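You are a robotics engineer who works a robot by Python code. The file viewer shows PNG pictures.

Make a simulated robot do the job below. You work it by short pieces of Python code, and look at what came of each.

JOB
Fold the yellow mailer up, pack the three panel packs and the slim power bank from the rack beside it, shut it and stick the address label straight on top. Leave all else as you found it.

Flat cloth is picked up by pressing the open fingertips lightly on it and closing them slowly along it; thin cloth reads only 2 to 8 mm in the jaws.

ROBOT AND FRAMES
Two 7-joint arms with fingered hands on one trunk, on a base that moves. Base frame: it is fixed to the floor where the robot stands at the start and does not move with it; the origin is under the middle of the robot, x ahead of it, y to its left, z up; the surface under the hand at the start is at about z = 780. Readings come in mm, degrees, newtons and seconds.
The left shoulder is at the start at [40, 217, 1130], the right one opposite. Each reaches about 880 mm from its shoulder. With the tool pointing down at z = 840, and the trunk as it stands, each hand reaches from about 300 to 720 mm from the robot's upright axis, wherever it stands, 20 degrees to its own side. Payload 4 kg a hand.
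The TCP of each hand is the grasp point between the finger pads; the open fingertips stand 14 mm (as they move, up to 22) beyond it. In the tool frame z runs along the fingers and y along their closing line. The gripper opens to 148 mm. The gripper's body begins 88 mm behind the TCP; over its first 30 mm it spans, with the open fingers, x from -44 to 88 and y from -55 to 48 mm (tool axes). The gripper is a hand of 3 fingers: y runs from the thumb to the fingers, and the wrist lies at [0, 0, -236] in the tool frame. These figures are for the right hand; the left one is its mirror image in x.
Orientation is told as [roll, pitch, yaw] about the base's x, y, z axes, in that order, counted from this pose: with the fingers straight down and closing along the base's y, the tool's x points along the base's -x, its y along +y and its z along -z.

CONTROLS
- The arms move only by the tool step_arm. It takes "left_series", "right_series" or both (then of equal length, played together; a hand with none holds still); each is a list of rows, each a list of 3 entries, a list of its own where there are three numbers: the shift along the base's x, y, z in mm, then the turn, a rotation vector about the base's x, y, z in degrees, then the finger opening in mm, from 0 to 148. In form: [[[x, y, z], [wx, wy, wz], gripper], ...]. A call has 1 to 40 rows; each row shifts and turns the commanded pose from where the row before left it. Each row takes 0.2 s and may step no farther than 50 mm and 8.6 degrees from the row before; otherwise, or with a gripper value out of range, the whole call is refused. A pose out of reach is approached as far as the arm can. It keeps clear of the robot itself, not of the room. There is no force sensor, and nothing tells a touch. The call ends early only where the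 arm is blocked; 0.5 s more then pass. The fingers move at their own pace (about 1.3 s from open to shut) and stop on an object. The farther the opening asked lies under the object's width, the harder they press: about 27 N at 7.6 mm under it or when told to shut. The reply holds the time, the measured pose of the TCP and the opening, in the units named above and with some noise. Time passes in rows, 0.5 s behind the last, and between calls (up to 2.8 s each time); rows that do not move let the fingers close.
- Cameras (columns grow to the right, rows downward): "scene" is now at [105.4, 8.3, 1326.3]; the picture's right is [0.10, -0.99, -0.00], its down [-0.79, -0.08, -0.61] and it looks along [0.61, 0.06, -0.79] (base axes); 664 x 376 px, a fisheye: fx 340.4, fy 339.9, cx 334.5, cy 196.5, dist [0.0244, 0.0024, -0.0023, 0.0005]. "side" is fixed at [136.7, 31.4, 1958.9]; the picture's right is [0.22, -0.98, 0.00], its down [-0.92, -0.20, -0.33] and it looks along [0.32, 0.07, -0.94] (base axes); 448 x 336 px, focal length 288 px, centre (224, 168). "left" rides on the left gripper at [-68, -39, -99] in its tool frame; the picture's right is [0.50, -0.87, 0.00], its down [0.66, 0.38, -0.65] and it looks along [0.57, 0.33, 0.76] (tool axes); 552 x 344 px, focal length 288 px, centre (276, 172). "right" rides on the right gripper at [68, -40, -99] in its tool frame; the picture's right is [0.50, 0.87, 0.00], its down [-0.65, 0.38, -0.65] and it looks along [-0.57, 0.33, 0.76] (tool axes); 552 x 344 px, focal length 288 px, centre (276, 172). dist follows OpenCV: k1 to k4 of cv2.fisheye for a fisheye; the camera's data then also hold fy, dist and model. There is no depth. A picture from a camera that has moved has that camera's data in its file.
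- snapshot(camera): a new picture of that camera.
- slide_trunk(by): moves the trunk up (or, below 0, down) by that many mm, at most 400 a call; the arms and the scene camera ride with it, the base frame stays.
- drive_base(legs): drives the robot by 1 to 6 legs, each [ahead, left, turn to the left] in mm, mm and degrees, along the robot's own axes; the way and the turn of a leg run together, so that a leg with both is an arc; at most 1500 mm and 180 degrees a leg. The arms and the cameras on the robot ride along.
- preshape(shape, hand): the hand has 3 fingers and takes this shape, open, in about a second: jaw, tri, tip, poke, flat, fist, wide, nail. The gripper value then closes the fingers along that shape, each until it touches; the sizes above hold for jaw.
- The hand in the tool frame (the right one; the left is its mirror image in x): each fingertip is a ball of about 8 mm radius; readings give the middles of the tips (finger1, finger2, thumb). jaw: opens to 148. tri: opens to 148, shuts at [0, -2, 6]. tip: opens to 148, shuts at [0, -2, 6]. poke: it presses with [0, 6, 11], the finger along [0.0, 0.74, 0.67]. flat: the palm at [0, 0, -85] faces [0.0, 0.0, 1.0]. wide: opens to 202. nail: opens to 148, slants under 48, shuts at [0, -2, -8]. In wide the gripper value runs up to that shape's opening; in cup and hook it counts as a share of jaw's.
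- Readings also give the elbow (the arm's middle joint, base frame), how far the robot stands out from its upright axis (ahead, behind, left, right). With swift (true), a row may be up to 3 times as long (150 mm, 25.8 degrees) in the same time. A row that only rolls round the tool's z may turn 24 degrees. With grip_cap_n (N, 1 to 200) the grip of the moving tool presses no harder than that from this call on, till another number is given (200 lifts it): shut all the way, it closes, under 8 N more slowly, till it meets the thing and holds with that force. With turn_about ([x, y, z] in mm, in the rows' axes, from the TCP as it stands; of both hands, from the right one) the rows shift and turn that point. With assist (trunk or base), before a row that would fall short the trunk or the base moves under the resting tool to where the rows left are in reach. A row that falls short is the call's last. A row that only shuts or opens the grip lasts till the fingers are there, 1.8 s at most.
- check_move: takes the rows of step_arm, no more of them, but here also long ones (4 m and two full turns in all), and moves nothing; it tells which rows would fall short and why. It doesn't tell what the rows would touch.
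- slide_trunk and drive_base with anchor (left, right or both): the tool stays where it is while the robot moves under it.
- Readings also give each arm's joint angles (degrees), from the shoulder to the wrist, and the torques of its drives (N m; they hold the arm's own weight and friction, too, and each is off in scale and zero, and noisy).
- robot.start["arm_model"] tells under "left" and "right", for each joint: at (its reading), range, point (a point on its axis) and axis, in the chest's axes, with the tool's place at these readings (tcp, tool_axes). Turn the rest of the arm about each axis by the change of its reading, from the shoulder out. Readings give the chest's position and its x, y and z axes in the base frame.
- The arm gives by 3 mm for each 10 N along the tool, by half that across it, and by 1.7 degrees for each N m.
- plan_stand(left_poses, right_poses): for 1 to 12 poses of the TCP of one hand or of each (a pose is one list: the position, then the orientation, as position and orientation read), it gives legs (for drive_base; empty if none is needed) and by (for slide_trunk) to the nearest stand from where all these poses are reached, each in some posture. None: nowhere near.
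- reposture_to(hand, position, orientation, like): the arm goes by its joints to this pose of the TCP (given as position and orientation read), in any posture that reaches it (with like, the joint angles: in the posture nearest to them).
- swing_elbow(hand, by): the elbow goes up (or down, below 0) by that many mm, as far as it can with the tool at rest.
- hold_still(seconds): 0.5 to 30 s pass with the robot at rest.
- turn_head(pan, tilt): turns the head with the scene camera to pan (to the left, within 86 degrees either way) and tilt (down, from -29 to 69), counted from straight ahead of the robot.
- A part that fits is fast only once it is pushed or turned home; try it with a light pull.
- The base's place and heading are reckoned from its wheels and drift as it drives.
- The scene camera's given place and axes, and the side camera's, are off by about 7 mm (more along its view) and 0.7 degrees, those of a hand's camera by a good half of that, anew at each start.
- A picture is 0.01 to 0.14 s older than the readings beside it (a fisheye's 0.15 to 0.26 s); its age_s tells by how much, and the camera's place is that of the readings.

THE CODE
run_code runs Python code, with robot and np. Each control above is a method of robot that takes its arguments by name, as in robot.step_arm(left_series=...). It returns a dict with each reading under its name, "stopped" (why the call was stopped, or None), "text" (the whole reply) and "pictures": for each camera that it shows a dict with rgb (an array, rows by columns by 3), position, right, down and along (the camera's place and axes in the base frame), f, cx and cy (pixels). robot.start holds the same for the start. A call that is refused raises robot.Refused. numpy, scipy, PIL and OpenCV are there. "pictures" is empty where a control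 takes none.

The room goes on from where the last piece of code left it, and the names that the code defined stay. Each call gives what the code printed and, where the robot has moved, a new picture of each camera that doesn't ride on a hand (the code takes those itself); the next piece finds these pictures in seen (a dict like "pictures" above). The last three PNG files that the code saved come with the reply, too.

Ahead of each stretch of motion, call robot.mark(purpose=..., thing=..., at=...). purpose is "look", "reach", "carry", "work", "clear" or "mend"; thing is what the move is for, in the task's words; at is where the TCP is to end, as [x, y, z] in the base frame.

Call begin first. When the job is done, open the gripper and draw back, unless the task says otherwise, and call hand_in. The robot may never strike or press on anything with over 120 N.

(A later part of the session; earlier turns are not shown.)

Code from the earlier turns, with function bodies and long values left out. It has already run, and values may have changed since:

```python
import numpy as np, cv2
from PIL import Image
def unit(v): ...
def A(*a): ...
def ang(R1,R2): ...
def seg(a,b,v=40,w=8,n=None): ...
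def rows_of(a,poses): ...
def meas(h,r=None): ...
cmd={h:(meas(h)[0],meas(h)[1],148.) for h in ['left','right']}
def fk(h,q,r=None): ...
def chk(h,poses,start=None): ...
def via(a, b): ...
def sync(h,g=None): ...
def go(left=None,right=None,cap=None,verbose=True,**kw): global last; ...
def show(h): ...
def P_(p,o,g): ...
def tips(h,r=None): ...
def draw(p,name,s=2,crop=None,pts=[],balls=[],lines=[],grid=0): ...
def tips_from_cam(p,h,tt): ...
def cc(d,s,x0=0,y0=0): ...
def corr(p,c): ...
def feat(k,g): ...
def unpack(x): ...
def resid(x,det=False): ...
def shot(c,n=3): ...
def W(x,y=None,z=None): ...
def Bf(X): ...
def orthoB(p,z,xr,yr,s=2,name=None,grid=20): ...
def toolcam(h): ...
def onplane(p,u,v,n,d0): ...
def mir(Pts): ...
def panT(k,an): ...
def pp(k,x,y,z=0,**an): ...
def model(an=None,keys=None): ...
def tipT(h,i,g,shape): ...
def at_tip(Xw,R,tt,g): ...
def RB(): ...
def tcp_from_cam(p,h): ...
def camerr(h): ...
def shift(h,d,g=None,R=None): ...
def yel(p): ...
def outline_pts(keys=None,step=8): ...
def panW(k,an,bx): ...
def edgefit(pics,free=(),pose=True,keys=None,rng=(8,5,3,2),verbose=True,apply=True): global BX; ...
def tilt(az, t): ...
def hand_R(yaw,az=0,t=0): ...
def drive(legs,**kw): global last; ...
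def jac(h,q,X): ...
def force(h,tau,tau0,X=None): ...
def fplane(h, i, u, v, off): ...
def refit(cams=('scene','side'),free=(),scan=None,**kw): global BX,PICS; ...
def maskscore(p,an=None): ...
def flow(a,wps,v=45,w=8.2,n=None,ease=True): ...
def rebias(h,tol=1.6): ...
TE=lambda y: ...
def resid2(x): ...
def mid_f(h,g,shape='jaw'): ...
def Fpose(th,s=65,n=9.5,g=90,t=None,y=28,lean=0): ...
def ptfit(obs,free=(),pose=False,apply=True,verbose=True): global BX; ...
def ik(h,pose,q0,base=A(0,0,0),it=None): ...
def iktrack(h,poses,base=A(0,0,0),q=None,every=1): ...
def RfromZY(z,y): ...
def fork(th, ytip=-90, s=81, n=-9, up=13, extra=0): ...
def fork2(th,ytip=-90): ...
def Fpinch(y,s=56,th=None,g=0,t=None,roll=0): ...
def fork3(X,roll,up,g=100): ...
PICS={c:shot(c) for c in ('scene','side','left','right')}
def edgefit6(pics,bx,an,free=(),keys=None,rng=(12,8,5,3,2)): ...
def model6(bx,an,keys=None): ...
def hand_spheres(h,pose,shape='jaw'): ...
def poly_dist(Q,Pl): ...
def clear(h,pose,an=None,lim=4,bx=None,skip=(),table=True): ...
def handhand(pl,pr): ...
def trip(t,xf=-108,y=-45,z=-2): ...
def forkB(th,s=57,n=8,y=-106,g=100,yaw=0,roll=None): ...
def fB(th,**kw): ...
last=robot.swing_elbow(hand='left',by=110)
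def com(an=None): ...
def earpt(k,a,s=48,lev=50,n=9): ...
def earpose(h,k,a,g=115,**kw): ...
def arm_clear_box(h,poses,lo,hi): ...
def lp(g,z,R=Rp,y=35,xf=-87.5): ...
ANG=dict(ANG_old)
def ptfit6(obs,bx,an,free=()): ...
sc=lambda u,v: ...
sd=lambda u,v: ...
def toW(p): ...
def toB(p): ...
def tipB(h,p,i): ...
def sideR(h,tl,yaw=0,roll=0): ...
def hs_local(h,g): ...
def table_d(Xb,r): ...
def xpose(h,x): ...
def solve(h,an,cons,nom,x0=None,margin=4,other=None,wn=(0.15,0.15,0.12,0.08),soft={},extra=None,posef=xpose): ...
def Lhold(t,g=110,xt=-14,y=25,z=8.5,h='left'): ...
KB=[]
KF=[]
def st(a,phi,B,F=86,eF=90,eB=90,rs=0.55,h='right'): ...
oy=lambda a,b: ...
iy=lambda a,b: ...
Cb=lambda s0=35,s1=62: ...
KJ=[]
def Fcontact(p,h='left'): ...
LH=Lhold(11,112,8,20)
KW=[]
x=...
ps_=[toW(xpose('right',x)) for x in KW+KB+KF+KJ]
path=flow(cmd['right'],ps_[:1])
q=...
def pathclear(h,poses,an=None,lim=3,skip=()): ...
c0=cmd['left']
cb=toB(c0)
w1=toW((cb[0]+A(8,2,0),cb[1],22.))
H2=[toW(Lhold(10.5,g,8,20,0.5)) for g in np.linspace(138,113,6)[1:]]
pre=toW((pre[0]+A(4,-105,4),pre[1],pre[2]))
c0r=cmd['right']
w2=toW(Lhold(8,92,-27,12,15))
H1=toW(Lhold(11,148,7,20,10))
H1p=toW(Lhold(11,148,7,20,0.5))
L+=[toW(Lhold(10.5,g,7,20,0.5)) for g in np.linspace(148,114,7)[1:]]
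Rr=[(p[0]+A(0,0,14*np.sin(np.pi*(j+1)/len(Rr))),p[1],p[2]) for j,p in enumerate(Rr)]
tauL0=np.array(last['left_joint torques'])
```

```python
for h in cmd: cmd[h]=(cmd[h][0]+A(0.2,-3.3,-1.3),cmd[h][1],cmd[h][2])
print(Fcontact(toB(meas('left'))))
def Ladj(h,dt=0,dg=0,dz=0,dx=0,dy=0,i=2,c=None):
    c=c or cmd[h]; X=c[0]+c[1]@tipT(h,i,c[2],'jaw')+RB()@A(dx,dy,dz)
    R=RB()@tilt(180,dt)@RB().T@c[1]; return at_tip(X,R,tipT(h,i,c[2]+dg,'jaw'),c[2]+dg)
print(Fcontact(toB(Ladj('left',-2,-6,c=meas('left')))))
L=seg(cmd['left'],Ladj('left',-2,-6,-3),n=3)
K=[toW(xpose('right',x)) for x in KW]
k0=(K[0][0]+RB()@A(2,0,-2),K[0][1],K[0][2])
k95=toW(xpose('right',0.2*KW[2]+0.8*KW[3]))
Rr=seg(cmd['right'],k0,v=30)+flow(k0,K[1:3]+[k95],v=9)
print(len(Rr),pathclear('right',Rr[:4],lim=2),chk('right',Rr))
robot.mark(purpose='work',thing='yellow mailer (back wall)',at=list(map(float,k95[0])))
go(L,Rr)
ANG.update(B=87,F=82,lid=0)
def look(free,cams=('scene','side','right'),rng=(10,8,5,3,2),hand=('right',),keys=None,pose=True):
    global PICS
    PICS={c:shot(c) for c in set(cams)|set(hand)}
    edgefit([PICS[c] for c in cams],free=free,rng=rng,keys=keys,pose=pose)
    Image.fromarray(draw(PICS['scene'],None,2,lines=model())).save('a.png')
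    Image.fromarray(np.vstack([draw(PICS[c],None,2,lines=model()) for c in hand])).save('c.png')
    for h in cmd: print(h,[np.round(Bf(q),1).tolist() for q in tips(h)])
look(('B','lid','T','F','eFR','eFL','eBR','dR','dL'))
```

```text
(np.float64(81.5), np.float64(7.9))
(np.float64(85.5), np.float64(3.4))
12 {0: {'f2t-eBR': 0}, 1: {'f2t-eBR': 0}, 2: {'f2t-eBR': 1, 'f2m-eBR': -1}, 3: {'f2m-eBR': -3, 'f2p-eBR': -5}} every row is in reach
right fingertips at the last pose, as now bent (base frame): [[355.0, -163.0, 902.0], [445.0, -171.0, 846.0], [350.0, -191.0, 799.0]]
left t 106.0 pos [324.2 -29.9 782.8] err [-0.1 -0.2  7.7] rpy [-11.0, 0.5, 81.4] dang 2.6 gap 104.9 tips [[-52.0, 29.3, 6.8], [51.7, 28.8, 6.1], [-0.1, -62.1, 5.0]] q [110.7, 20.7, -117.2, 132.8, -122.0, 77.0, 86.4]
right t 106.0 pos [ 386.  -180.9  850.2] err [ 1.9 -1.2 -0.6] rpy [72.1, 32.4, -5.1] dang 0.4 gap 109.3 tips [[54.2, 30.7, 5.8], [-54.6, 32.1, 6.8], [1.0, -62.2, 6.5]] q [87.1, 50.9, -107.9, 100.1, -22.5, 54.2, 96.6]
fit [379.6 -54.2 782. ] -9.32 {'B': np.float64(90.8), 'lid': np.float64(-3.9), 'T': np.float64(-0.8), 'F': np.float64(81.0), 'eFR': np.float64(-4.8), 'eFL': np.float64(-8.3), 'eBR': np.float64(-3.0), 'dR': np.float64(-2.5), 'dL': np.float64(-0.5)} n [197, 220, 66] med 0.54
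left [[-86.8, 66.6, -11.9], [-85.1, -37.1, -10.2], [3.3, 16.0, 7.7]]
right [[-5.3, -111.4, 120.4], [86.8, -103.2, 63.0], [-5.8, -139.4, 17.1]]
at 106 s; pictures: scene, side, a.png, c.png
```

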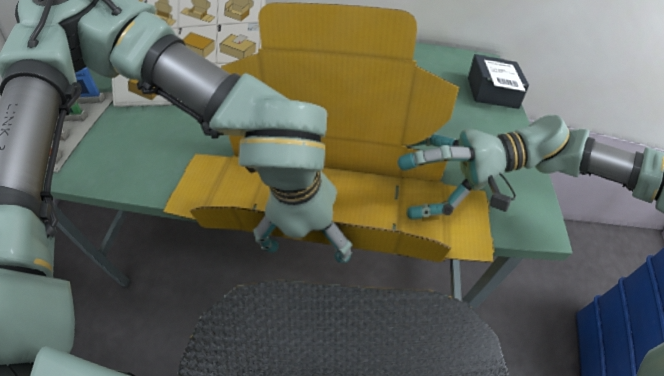

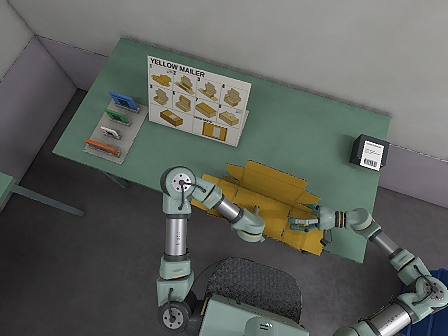

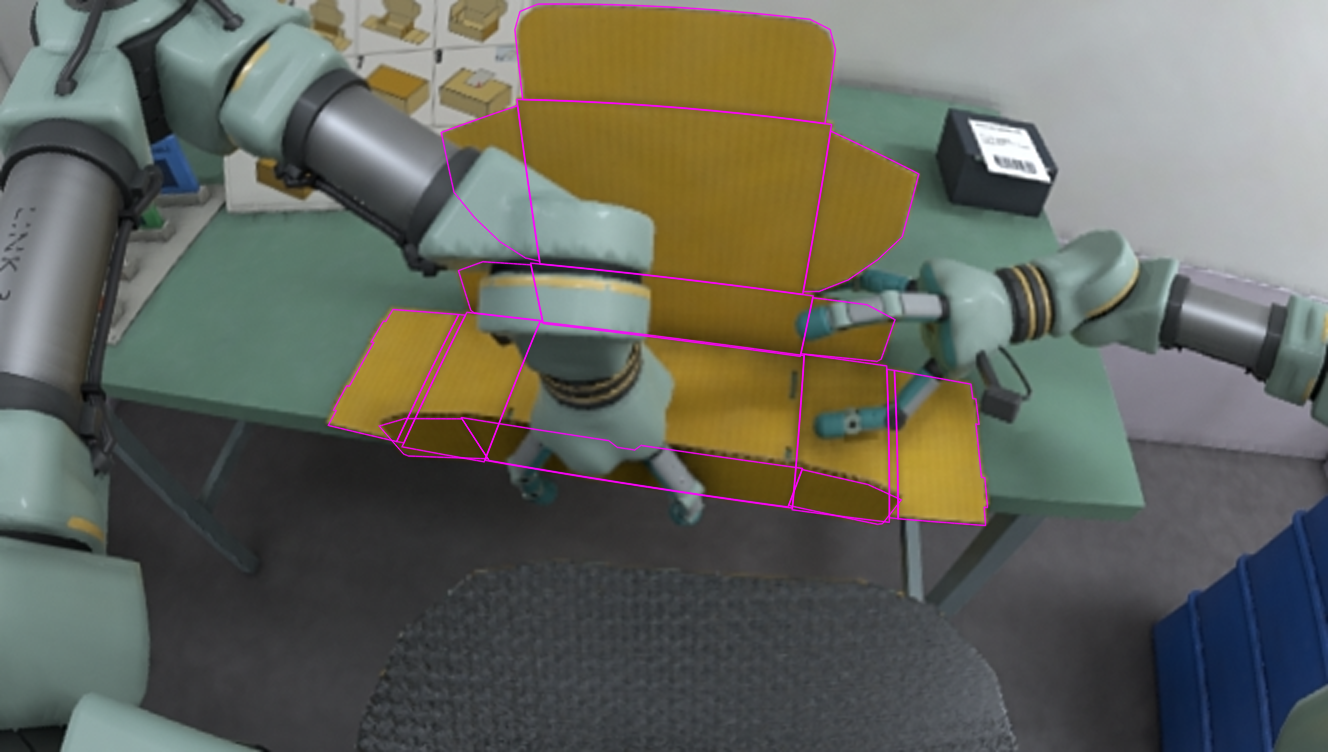

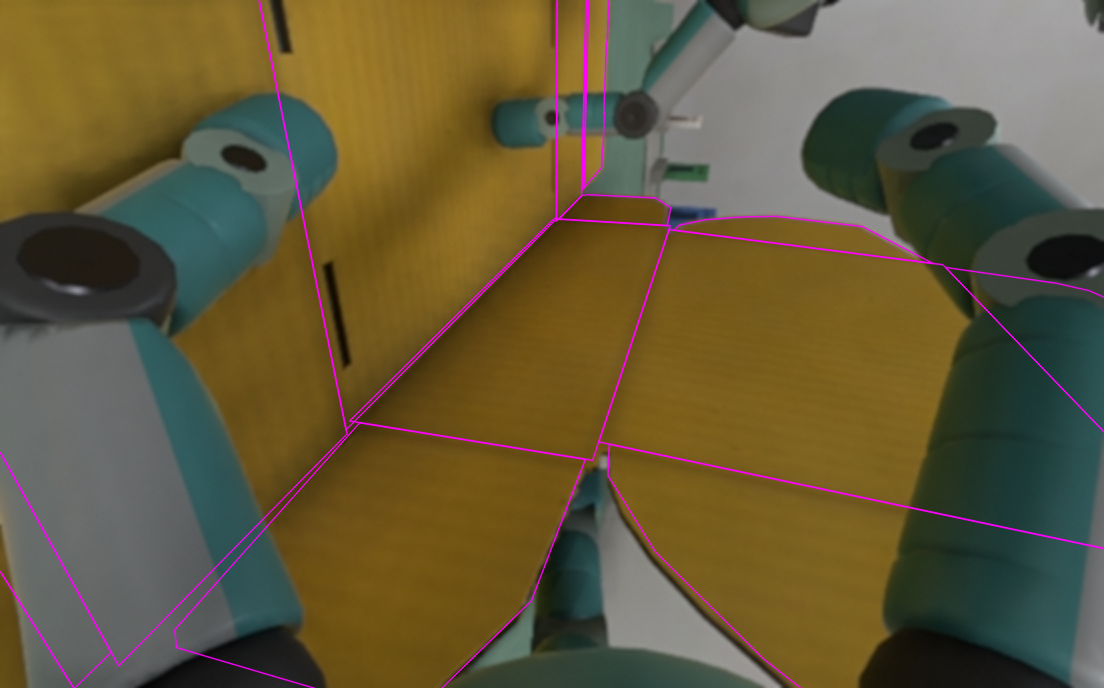

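```python
LH=toB(meas('left')); ANG.update(eBR=-2,dR=-2,dL=0)
KW2=[];x=KW[3]
for Bw,nom in((105,A(15,14,-2,108)),(116,A(16,15,-2,104)),(126,A(17,17,-2,98))):
    x=solve('right',{'B':Bw,'eBR':0},[(1,'B',(77+57,77+65),(-108,-103),-10)],nom,x0=x,other=LH,margin=4,soft={'eBR':0,'dR':1}); KW2.append(x)
KB=[];x=KW[2]
x=solve('right',{'B':85,'eBR':0},[(1,'B',(77+52,77+60),(-112,-106),-10)],A(15,12,12,100),x0=x,other=LH,soft={'eBR':0,'dR':1}); KB.append(x)
x=solve('right',{'B':62,'eBR':0},[(1,'B',(77+48,77+54),(-118,-112),-10)],A(16,10,22,92),x0=x,other=LH,soft={'eBR':0,'dR':1}); KB.append(x)
x=solve('right',{'B':54,'eBR':-2},[(1,'eBR',(120,127),(-168,-162),-11)],A(16,10,25,85),x0=x,other=LH); KB.append(x)
robot.mark(purpose='work',thing='yellow mailer (back wall)',at=list(map(float,W(KB[-1][:3]))))
K=[toW(xpose('right',x)) for x in KW2]; K2=[toW(xpose('right',x)) for x in KB]
Rr=flow(cmd['right'],K,v=10)+[K[-1]]; Rr+=flow(K[-1],[K[0]]+K2,v=22)
print(len(Rr),chk('right',Rr))
go(None,Rr)
ANG.update(B=57,lid=-8)
look(('B','lid','T','F','eFR','eFL','eBR','dR','dL'))
```

```text
{'B': 105, 'eBR': 0} x [11, -124, 66, 15, 14, 0, 107] tips [[-24, -112, 116], [69, -103, 64], [-17, -139, 12]] cost 0 {'f2t-B': 0} tab 6
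{'B': 116, 'eBR': 0} x [1, -124, 64, 16, 15, 0, 102] tips [[-33, -112, 112], [57, -103, 62], [-26, -140, 12]] cost 0 {'f2t-B': 0} tab 6
{'B': 126, 'eBR': 0} x [-6, -129, 60, 16, 16, 1, 96] tips [[-38, -118, 106], [46, -108, 57], [-32, -144, 12]] cost 0 {'f2t-B': 0, 'f1p-dR': 1} tab 6
{'B': 85, 'eBR': 0} x [36, -121, 72, 15, 12, 12, 100] tips [[14, -104, 124], [91, -106, 58], [-1, -134, 28]] cost 0 {'f2t-B': 0} tab 22
{'B': 62, 'eBR': 0} x [41, -82, 69, 27, -24, 21, 148] tips [[46, -38, 139], [109, -120, 40], [-24, -72, 19]] cost 59 {'f2t-B': -2, 'f2t-eBR': -8, 'f2m-eBR': -3} tab 13
{'B': 54} x [50, -120, 63, 32, -23, 25, 148] tips [[62, -72, 129], [113, -162, 30], [-20, -112, 20]] cost 57 {'f2t-eBR': -8, 'f2m-eBR': -3} tab 13
15 every row is in reach
right fingertips at the last pose, as now bent (base frame): [[424.0, -147.0, 894.0], [452.0, -220.0, 819.0], [358.0, -167.0, 812.0]]
right t 109.6 pos [ 407.3 -181.6  844.1] err [-1.8 -0.8 -0.9] rpy [42.0, 44.1, -69.7] dang 0.4 gap 148.1 tips [[70.9, 40.4, 6.0], [-72.9, 40.6, 6.0], [0.4, -81.7, 6.0]] q [112.9, 48.7, -133.3, 128.3, 17.7, -13.1, 136.8]
fit [380.  -54.8 782. ] -9.98 {'B': np.float64(51.9), 'lid': np.float64(-2.0), 'T': np.float64(23.9), 'F': np.float64(82.4), 'eFR': np.float64(-5.0), 'eFL': np.float64(-8.2), 'eBR': np.float64(21.0), 'dR': np.float64(7.9), 'dL': np.float64(57.6)} n [153, 241, 19] med 0.58
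left [[-88.0, 66.0, -11.9], [-86.8, -39.0, -9.9], [3.2, 16.3, 7.5]]
right [[60.5, -72.5, 127.7], [112.8, -161.7, 27.7], [-21.0, -112.9, 19.9]]
at 110 s; pictures: scene, side, a.png, c.png
```

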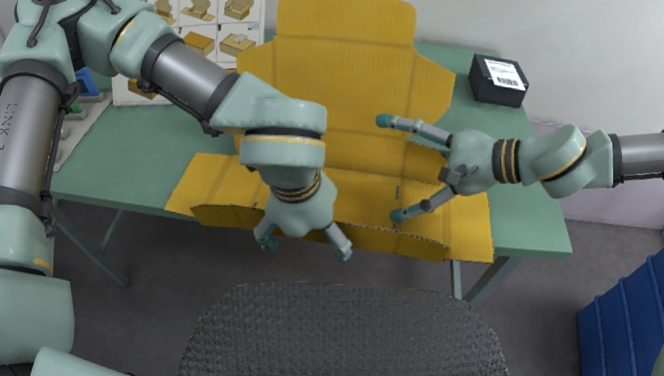

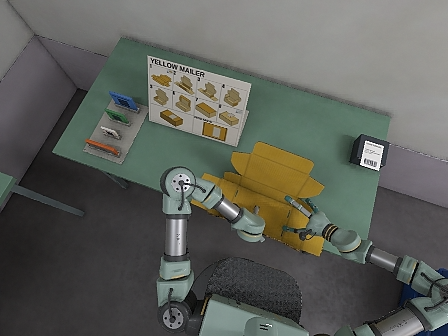

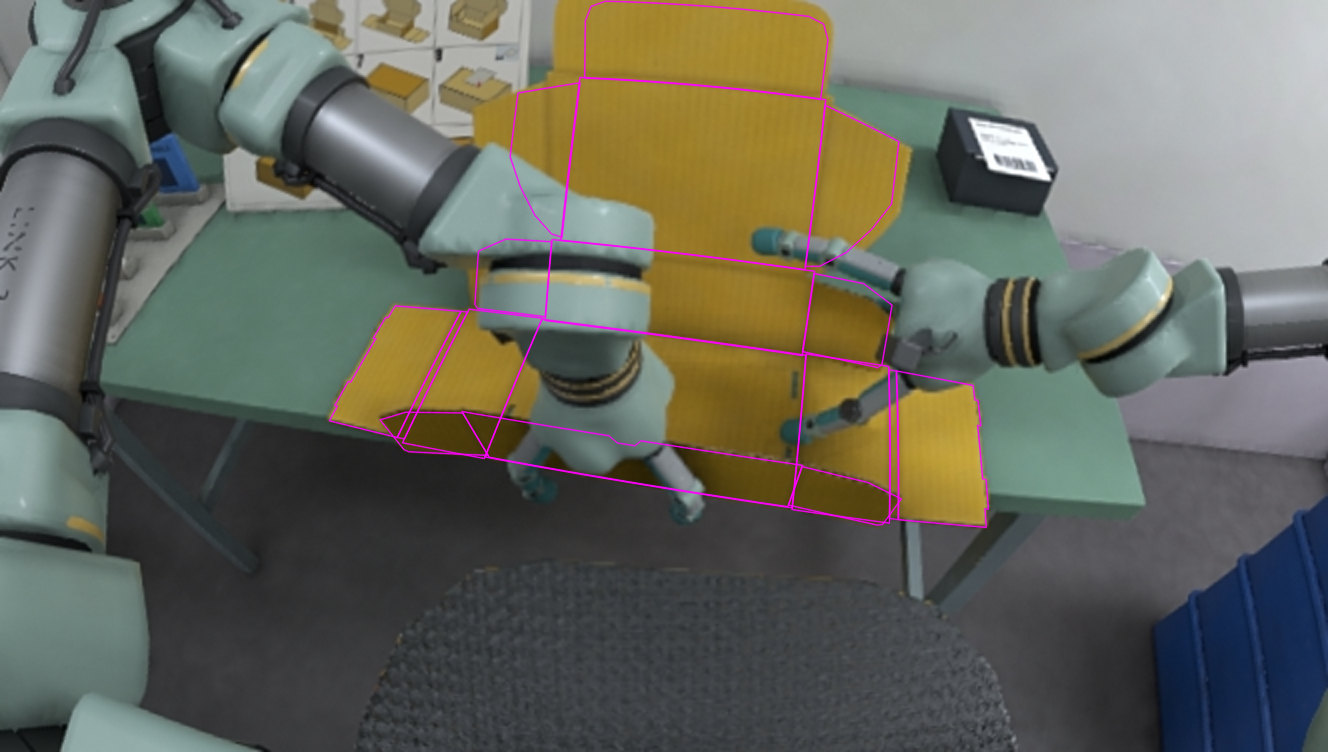

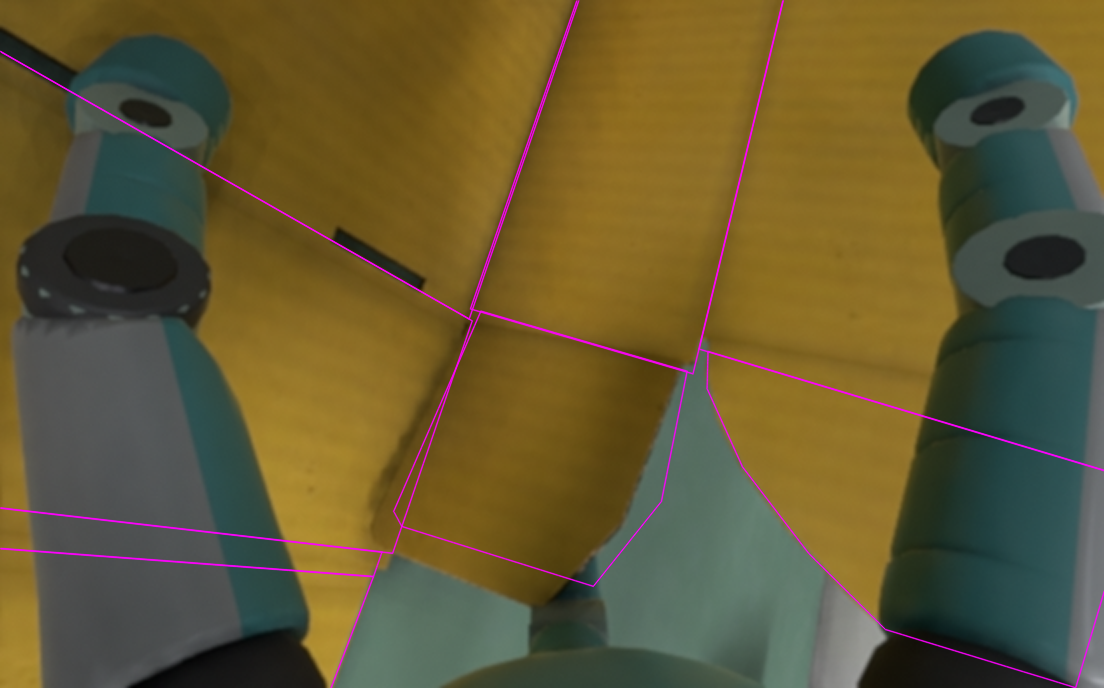

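```python
BX={'o':A(379.6,-54.2,782),'yaw':-9.3}; ANG.update(B=63,lid=-5,T=-2,dL=0,dR=-2,eBR=15,F=81)
edgefit([PICS[c] for c in('scene','side','right')],free=('B','lid','T','F','eFR','eFL','eBR'),rng=(8,5,3,2))
def pics(hand=('right',),s=2):
    Image.fromarray(draw(PICS['scene'],None,2,lines=model())).save('a.png')
    Image.fromarray(np.vstack([draw(PICS[c],None,s,lines=model()) for c in hand])).save('c.png')
pics()
print([np.round(Bf(q),1).tolist() for q in tips('right')],clear('right',meas('right'),lim=5))
```

```text
fit [380.  -53.7 782. ] -9.96 {'B': np.float64(79.3), 'lid': np.float64(-11.4), 'T': np.float64(3.2), 'F': np.float64(83.1), 'eFR': np.float64(-4.9), 'eFL': np.float64(-8.1), 'eBR': np.float64(3.8)} n [183, 269, 13] med 0.58
[[60.6, -73.7, 127.7], [112.9, -162.9, 27.7], [-20.9, -114.0, 19.9]] {'f2m-eBR': -7, 'f2p-eBR': -1}
at 110 s; pictures: a.png, c.png
```

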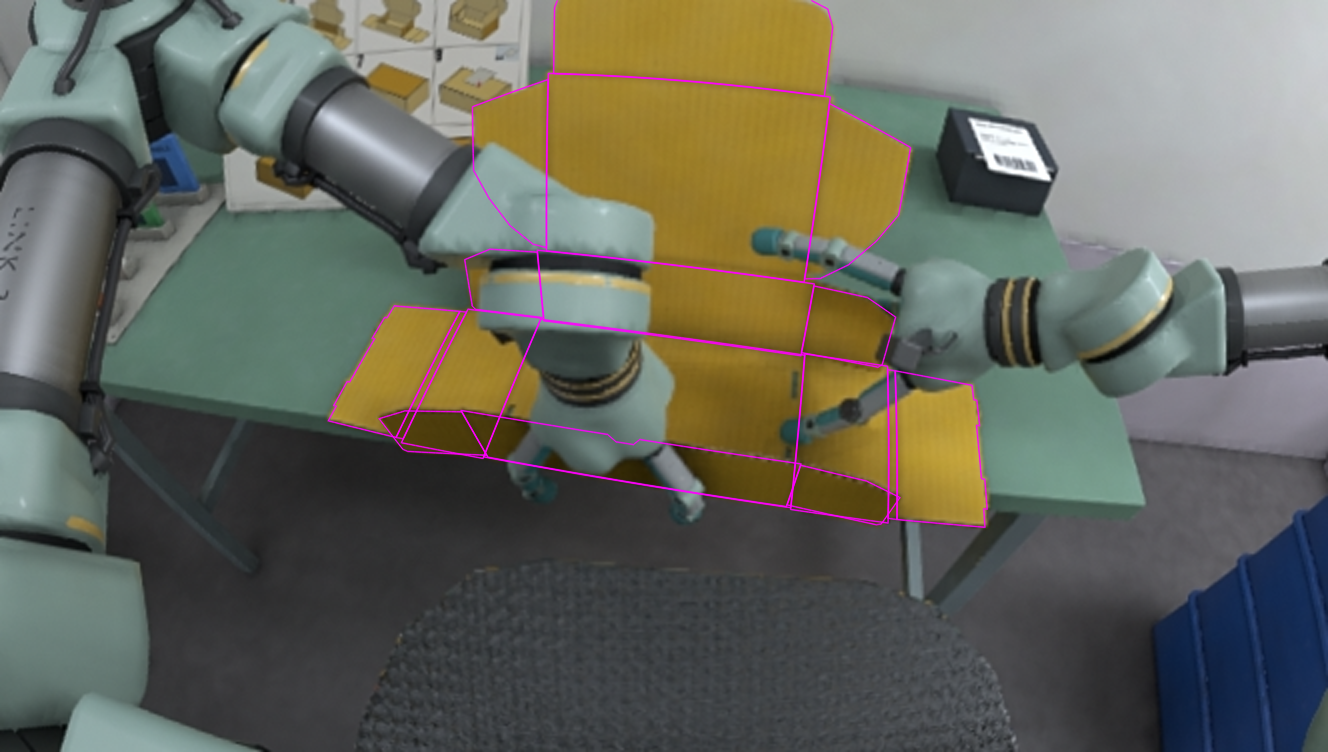

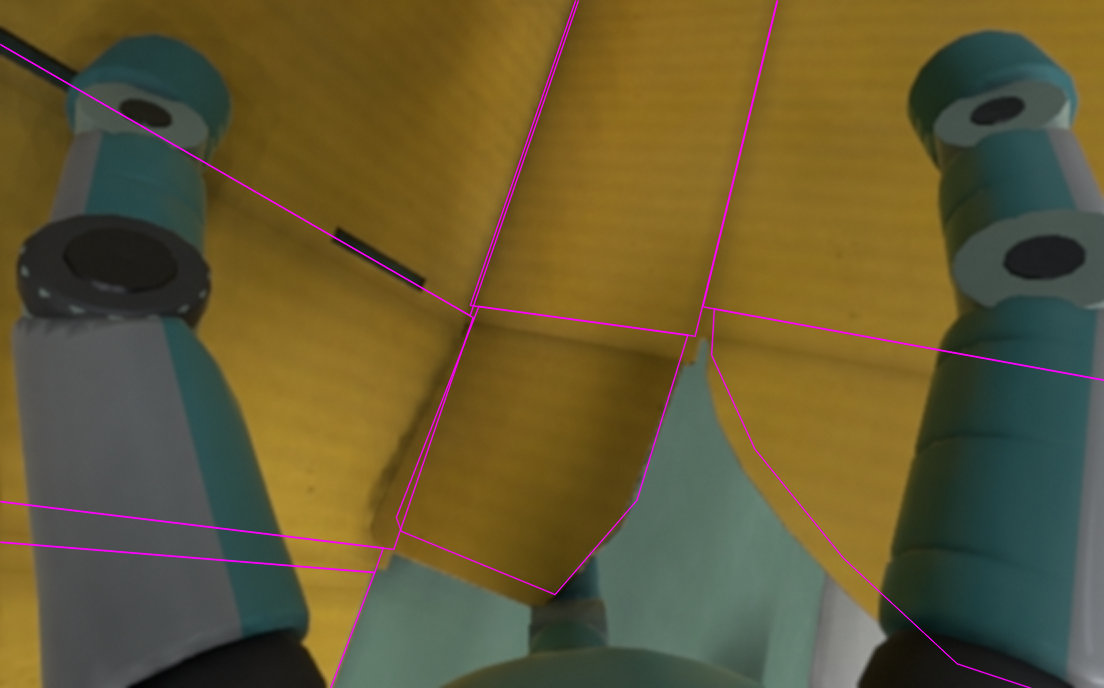

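```python
R_=PICS['right']; S=PICS['scene']; D=PICS['side']
h2=lambda u,v:(u/2,v/2)
obs=[(R_,'base',(77,-120),h2(471,320)),(R_,'B',(152,-118),h2(692,365)),(R_,'lid',(152,-109.5),h2(704,340)),(R_,'eBR',(148.5,-163),h2(620,530)),(R_,'eBR',(135,-190),h2(540,606)),(R_,'eBR',(84,-190),h2(381,548)),
(R_,'base',(27,-114.7),h2(336,235)),(R_,'base',(55,-114.7),h2(424,284)),(S,'lid',(303,-109.5),h2(829,97)),(S,'lid',(303,109.5),h2(548,74)),(S,'iL',(71.5,276),h2(394,306)),(S,'iL',(-71.5,276),h2(329,420)),(S,'iR',(-71.5,-276),h2(987,526))]
ptfit(obs,free=('B','lid','eBR'),pose=True)
pics()
Image.fromarray(draw(D,None,6,crop=(190,120,360,270),lines=model())).save('b.png')
print([np.round(Bf(q),1).tolist() for q in tips('right')],clear('right',meas('right'),lim=5))
```

```text
ptfit [380.  -58.9 782. ] -10.16 {'B': np.float64(76.5), 'lid': np.float64(-2.0), 'eBR': np.float64(11.0)} res [-2.8  3.8  1.2 -1.8 -1.2 -3.9  6.1 -5.1  1.5  4.6 -0.6 -1.   3.1  1.1
 -1.6 -0.3  4.8  1.4  1.   0.2  2.9 -0.1  2.5  0.3  1.6  1.2]
[[60.0, -68.3, 127.7], [112.6, -157.4, 27.7], [-21.3, -109.0, 19.9]] {'f2m-eBR': -4, 'f2p-eBR': -4}
at 110 s; pictures: a.png, c.png, b.png
```

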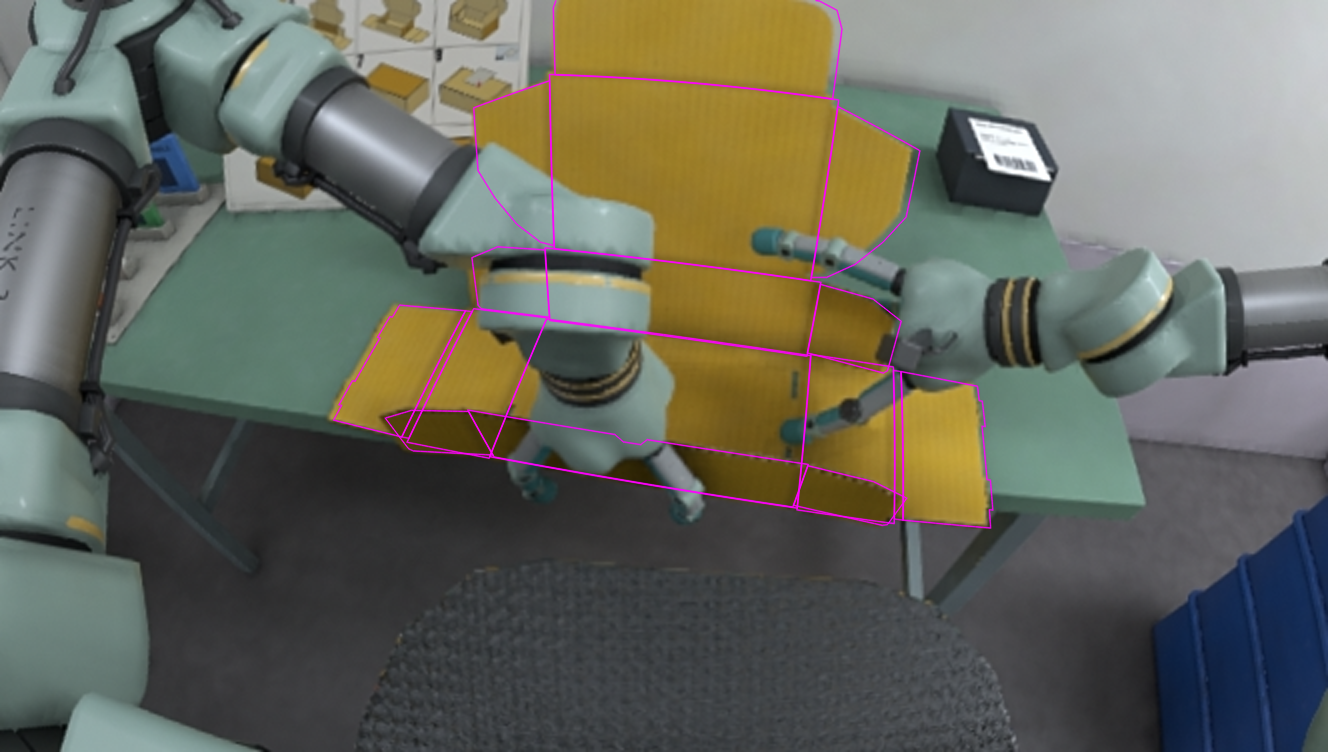

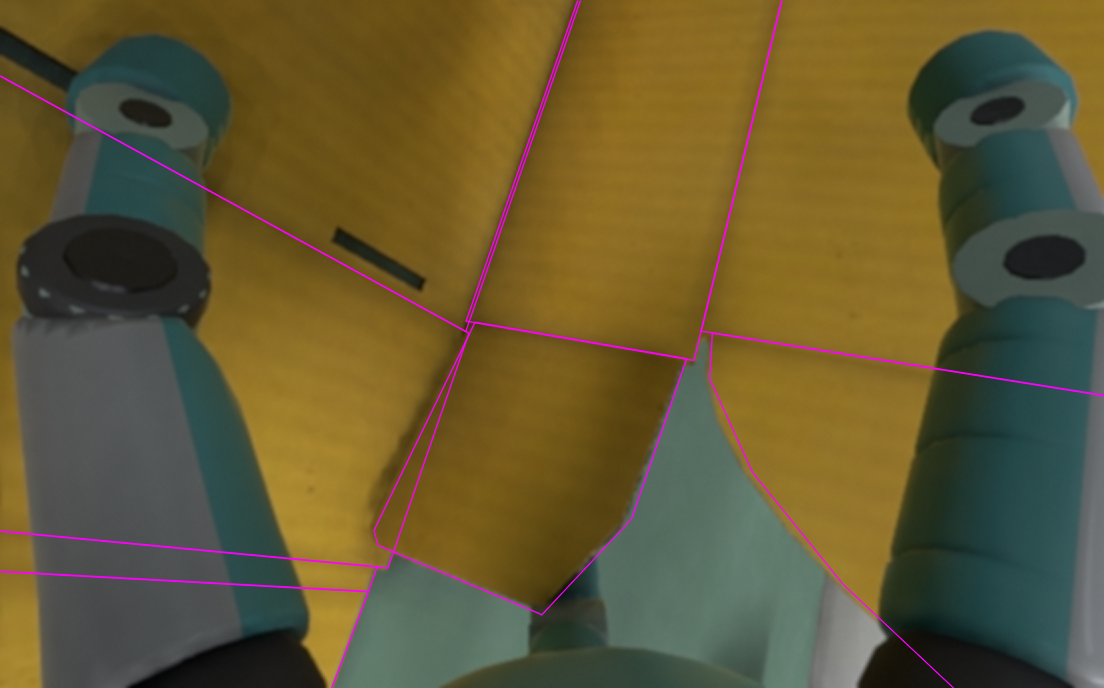

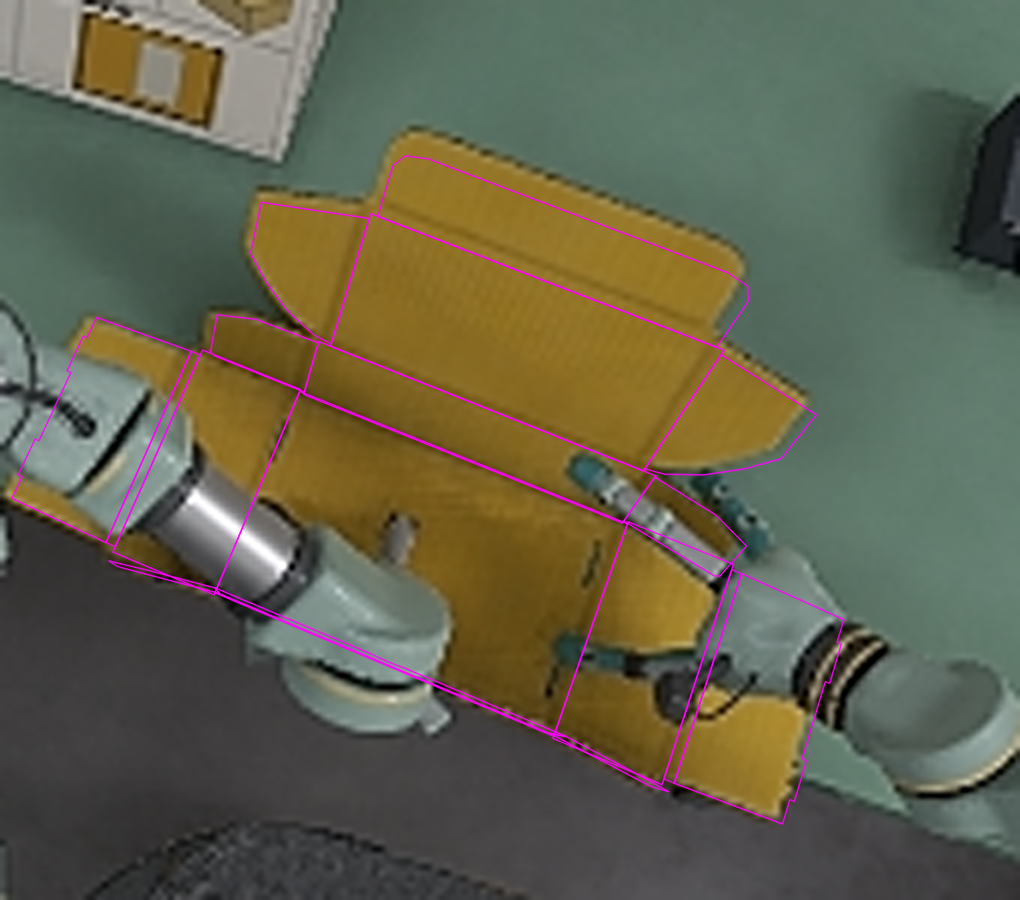

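```python
BX={'o':A(380,-55.5,782),'yaw':-10.0}; ANG.update(B=73,lid=-5,T=-2,eBR=11,F=82.5,eFR=-5)
LH=toB(meas('left'))
KB=[]
for e,Bw,nom in((30,72,A(25,-6,18,115)),(60,70,A(20,4,14,90)),(90,66,A(17,9,10,80)),(112,62,A(16,11,10,78)),(128,60,A(16,12,10,78))):
    KB.append(solve('right',{'eBR':e,'B':Bw},[(1,'eBR',(118,126),(-170,-163),-9.5)],nom,other=LH))
KF=[]
for e,Fw,nom in((-10,82,A(16,6,8,78)),(8,83,A(16,9,8,76)),(35,85,A(16,12,8,72)),(65,85,A(16,14,8,68)),(95,82,A(16,15,8,64)),(120,82,A(16,15,8,60)),(137,82,A(16,15,8,60))):
    KF.append(solve('right',{'eFR':e,'F':Fw,'eBR':66,'B':62},[(2,'eFR',(-126,-116),(-171,-164),-9.5)],nom,other=LH,soft={'eBR':-10}))
KBw=[toW(xpose('right',x)) for x in KB]; KFw=[toW(xpose('right',x)) for x in KF]
R1=flow(cmd['right'],KBw,v=14)
print(len(R1),chk('right',R1))
for (q,e,pts) in iktrack('right',R1+KFw): print(np.round(q).astype(int),round(e,1))
```

```text
{'B': 72, 'eBR': 30} x [13, -155, 68, 25, -6, 18, 115] tips [[3, -121, 124], [75, -164, 47], [-37, -163, 26]] cost 0 {'f2t-eBR': -1} tab 19
{'B': 70, 'eBR': 60} x [5, -155, 69, 20, 4, 14, 90] tips [[-11, -133, 115], [57, -150, 54], [-31, -165, 30]] cost 0 {'f2t-eBR': -1} tab 24
{'B': 66, 'eBR': 90} x [4, -138, 70, 17, 9, 10, 80] tips [[-15, -121, 112], [51, -127, 60], [-26, -147, 33]] cost 0 {'f2t-eBR': -1} tab 26
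{'B': 62, 'eBR': 112} x [10, -121, 71, 16, 11, 10, 78] tips [[-9, -106, 112], [56, -108, 62], [-19, -130, 35]] cost 0 {'f2t-eBR': -1} tab 28
{'B': 60, 'eBR': 128} x [17, -108, 70, 16, 12, 10, 78] tips [[-3, -94, 111], [62, -95, 60], [-12, -119, 33]] cost 0 {'f2t-eBR': -1} tab 26
{'F': 82, 'B': 62, 'eFR': -10, 'eBR': 66} x [-73, -169, 78, 14, -4, 11, 69] tips [[-86, -152, 116], [-31, -168, 68], [-102, -169, 45]] cost 2 {'tht-eFR': -1, 'thm-eFR': 0} tab 62
{'F': 83, 'B': 62, 'eFR': 8, 'eBR': 66} x [-56, -163, 80, 16, 8, 8, 75] tips [[-76, -148, 119], [-11, -152, 72], [-84, -171, 43]] cost 0 {'tht-eFR': -1, 'thm-eFR': 1} tab 53
{'F': 85, 'B': 62, 'eFR': 35, 'eBR': 66} x [-34, -154, 80, 16, 12, 8, 72] tips [[-54, -141, 118], [9, -141, 73], [-60, -164, 45]] cost 0 {'tht-eFR': -1} tab 41
{'F': 85, 'B': 62, 'eFR': 65, 'eBR': 66} x [-15, -137, 81, 16, 14, 8, 68] tips [[-35, -125, 117], [25, -123, 73], [-40, -147, 47]] cost 0 {'tht-eFR': -1, 'f2m-eBR': -9} tab 40
{'F': 82, 'B': 62, 'eFR': 95, 'eBR': 66} x [-10, -113, 82, 16, 15, 8, 64] tips [[-29, -101, 117], [27, -99, 75], [-34, -122, 50]] cost 0 {'tht-eFR': -1, 'f2m-eBR': -5, 'f2p-eBR': -6} tab 42
{'F': 82, 'B': 62, 'eFR': 120, 'eBR': 66} x [-14, -92, 80, 16, 15, 8, 60] tips [[-32, -81, 113], [22, -78, 73], [-36, -101, 49]] cost 0 {'tht-eFR': -1, 'f2p-eBR': -2} tab 40
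{'F': 82, 'B': 62, 'eFR': 137, 'eBR': 66} x [-21, -79, 79, 16, 15, 8, 60] tips [[-39, -68, 112], [15, -65, 72], [-43, -88, 48]] cost 0 {'tht-eFR': -1} tab 39
10 every row is in reach
right fingertips at the last pose, as now bent (base frame): [[349.0, -141.0, 924.0], [459.0, -162.0, 835.0], [325.0, -180.0, 789.0]]
[ 113   51 -134  127   14   -7  133] 0.0
[ 113   53 -135  126   10   -1  129] 0.0
[ 113   55 -136  125    6    6  125] 0.0
[ 111   57 -135  123    1   15  119] 0.0
[ 108   58 -132  119   -3   25  112] 0.0
[ 104   57 -129  114   -6   36  104] 0.0
[ 100   55 -126  111   -7   41   98] 0.0
[  98   53 -124  109   -7   43   96] 0.0
[  97   50 -122  106   -7   45   95] 0.0
[  97   48 -122  104   -7   46   95] 0.0
[  97   72 -124  135   -1   17   99] 0.0
[ 101   64 -127  123  -10   37   97] 0.0
[ 101   59 -125  115  -11   45   95] 0.0
[  99   54 -123  110  -11   48   94] 0.0
[  98   50 -122  109   -9   46   95] 0.0
[  97   48 -121  110   -7   42   96] 0.0
[  97   47 -120  111   -6   39   97] 0.0
at 110 s; pictures: scene, side
```

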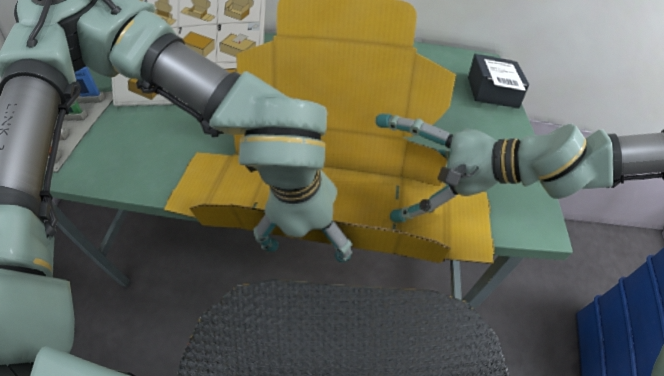

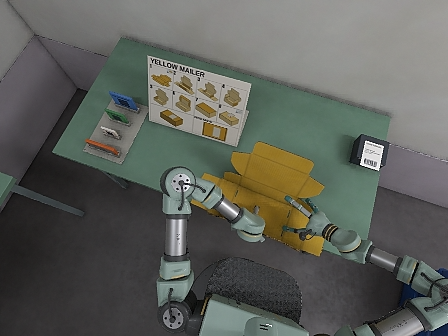

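```python
kb=toW(xpose('right',0.4*KB[3]+0.6*KB[4]))
R1=flow(cmd['right'],KBw[:4]+[kb],v=14)
f0=KFw[0]
def off(p,*d,g=None): return (p[0]+RB()@A(*d),p[1],p[2] if g is None else g)
way=[off(KBw[2],-12,-20,2),toW(xpose('right',A(-35,-200,78,15,3,11,72))),off(f0,-3,-40,0),off(f0,-6,-2,0)]
R2=flow(kb,way,v=32)
print(len(R1),len(R2),pathclear('right',R2,{'eBR':62,'B':62},lim=2),chk('right',R1+R2))
robot.mark(purpose='work',thing='yellow mailer (right back ear)',at=list(map(float,kb[0])))
go(None,R1)
robot.mark(purpose='reach',thing='yellow mailer (right front ear)',at=list(map(float,R2[-1][0])))
go(None,R2)
ANG.update(eBR=62,B=62)
look(('B','lid','T','F','eFR','eFL','eBR'))
```

```text
9 6 {0: {'f2t-eBR': -9, 'f2m-eBR': -6}, 1: {'f2t-eBR': -1}} every row is in reach
right fingertips at the last pose, as now bent (base frame): [[252.0, -181.0, 933.0], [351.0, -230.0, 842.0], [217.0, -207.0, 798.0]]
right t 112.0 pos [ 373.6 -171.5  851.4] err [-0.7 -2.  -0.9] rpy [69.8, 38.6, -11.2] dang 0.5 gap 54.8 tips [[14.0, 9.7, -2.6], [-28.0, 15.9, 3.5], [-0.1, -29.1, 1.6]] q [97.0, 49.9, -121.8, 106.3, -6.8, 45.0, 95.3]
right t 114.0 pos [ 272.2 -211.7  858.8] err [-0.  -1.5 -1. ] rpy [71.3, 39.6, -26.4] dang 0.4 gap 68.8 tips [[36.2, 20.5, 6.1], [-37.5, 21.2, 6.4], [-0.2, -42.3, 6.5]] q [94.3, 74.4, -122.2, 136.2, -6.0, 17.8, 103.4]
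fit [380.4 -54.3 782. ] -9.9 {'B': np.float64(45.2), 'lid': np.float64(-4.0), 'T': np.float64(-1.8), 'F': np.float64(80.8), 'eFR': np.float64(-4.6), 'eFL': np.float64(-7.7), 'eBR': np.float64(63.1)} n [210, 229, 161] med 0.63
left [[-88.3, 65.5, -12.3], [-87.0, -39.6, -9.8], [3.0, 15.8, 7.2]]
right [[-92.1, -157.1, 113.3], [-37.2, -172.8, 66.8], [-107.3, -173.2, 44.2]]
at 114 s; pictures: scene, side, a.png, c.png
```

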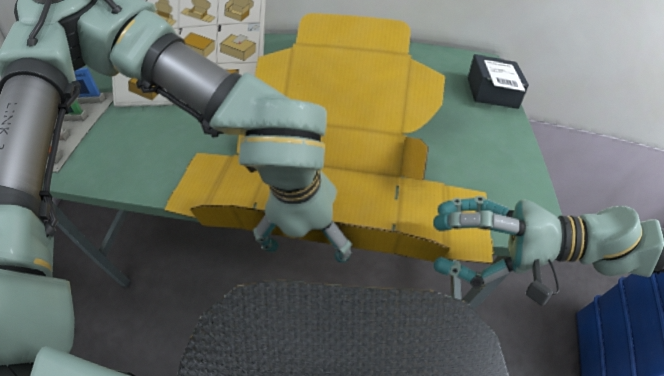

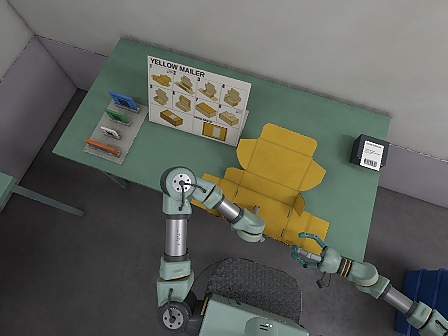

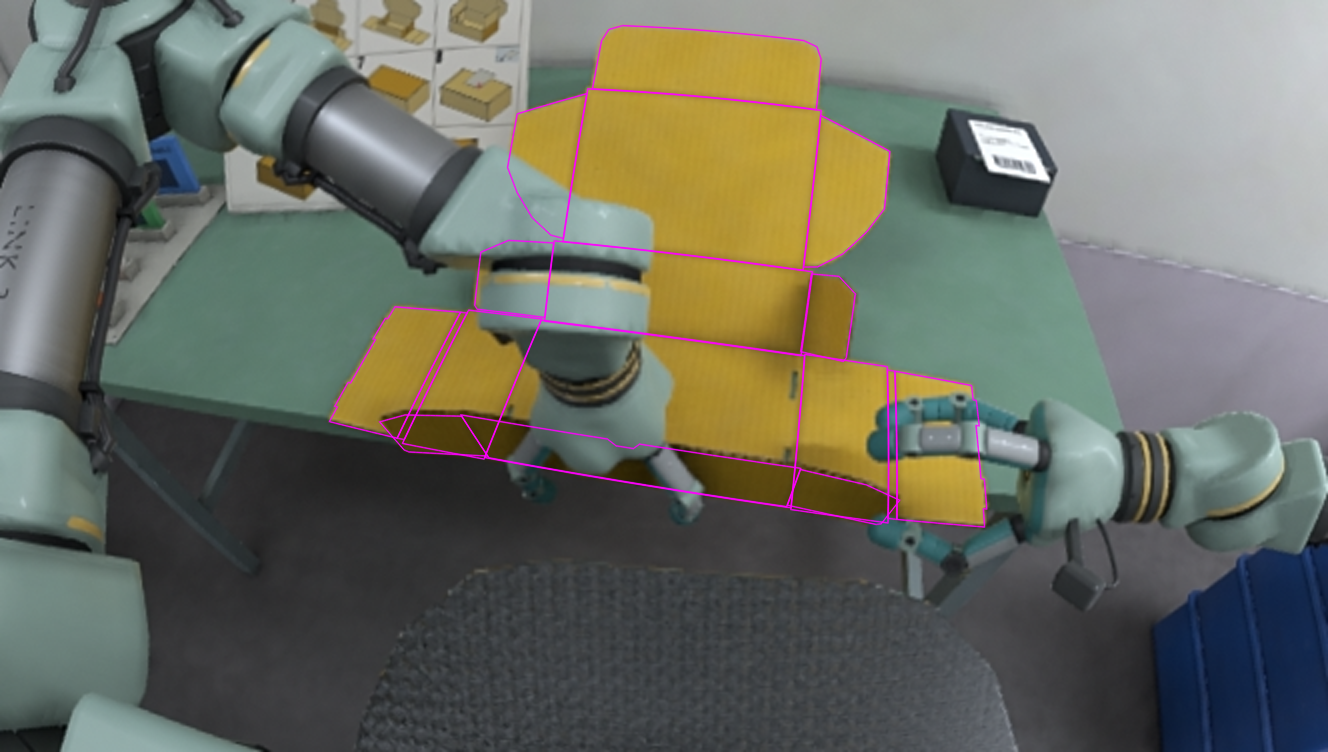

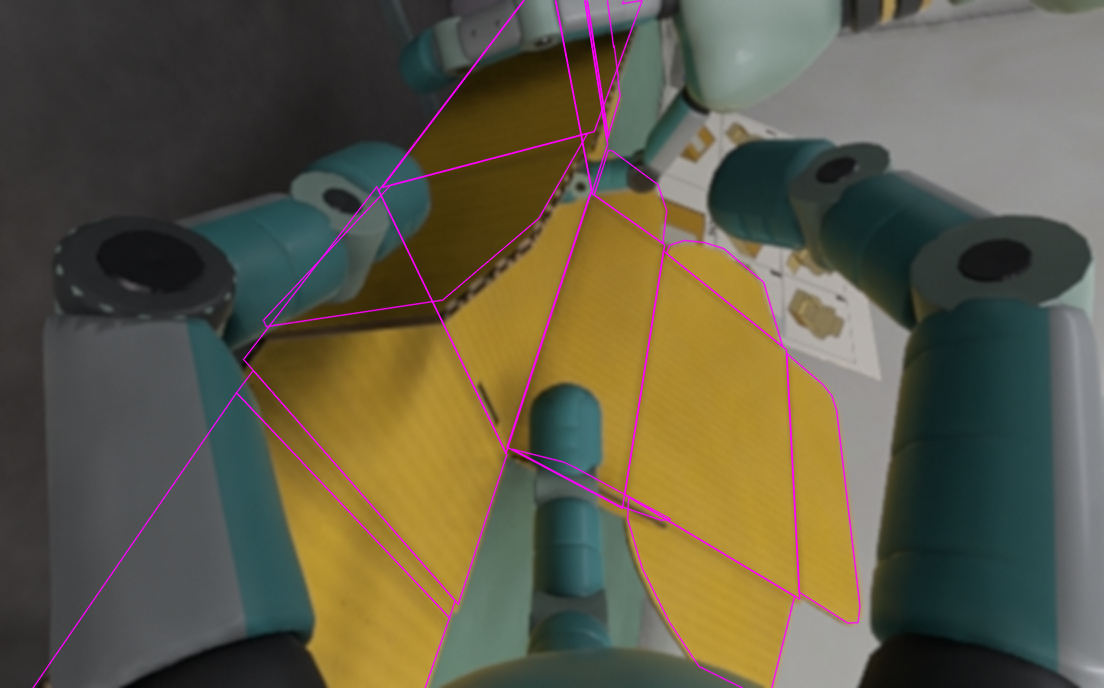

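```python
ANG['F']=83
KF=[]
for e,Fw,nom in((8,84,A(15,5,5,69)),(35,86,A(16,8,-5,69)),(65,86,A(16,9,-15,69)),(95,83,A(16,9,-20,69)),(120,82,A(16,9,-20,69)),(138,82,A(16,9,-20,69))):
    KF.append(solve('right',{'eFR':e,'F':Fw},[(2,'eFR',(-126,-116),(-171,-164),-9.5)],nom,other=LH,wn=(.15,.15,.1,3),margin=5)); KF[-1][6]=cmd['right'][2]
KFw=[toW(xpose('right',x)) for x in KF]
R1=flow(cmd['right'],KFw,v=14)
print(cmd['right'][2],len(R1),chk('right',R1))
```

```text
{'F': 84, 'eFR': 8} x [-59, -163, 78, 15, 5, 5, 69] tips [[-79, -149, 114], [-17, -154, 73], [-83, -168, 43]] cost 0 {'tht-eFR': -1} tab 52
{'F': 86, 'eFR': 35} x [-42, -156, 84, 16, 8, -5, 69] tips [[-68, -144, 116], [0, -143, 86], [-59, -164, 45]] cost 0 {'tht-eFR': -1} tab 39
{'F': 86, 'eFR': 65} x [-29, -140, 88, 16, 9, -15, 69] tips [[-61, -130, 115], [11, -124, 97], [-39, -147, 46]] cost 0 {'tht-eFR': -1} tab 37
{'eFR': 95} x [-26, -116, 91, 16, 9, -20, 69] tips [[-61, -107, 116], [12, -99, 104], [-33, -122, 49]] cost 0 {'tht-eFR': -1} tab 39
{'F': 82, 'eFR': 120} x [-30, -94, 92, 16, 9, -20, 69] tips [[-65, -86, 117], [8, -78, 104], [-36, -101, 49]] cost 0 {'tht-eFR': -1} tab 40
{'F': 82, 'eFR': 138} x [-37, -80, 91, 16, 9, -20, 69] tips [[-72, -72, 116], [1, -64, 103], [-44, -87, 48]] cost 0 {'tht-eFR': -1} tab 39
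69.47276870594641 10 every row is in reach
right fingertips at the last pose, as now bent (base frame): [[297.0, -114.0, 897.0], [370.0, -119.0, 884.0], [322.0, -134.0, 831.0]]
at 114 s; pictures: scene, side
```

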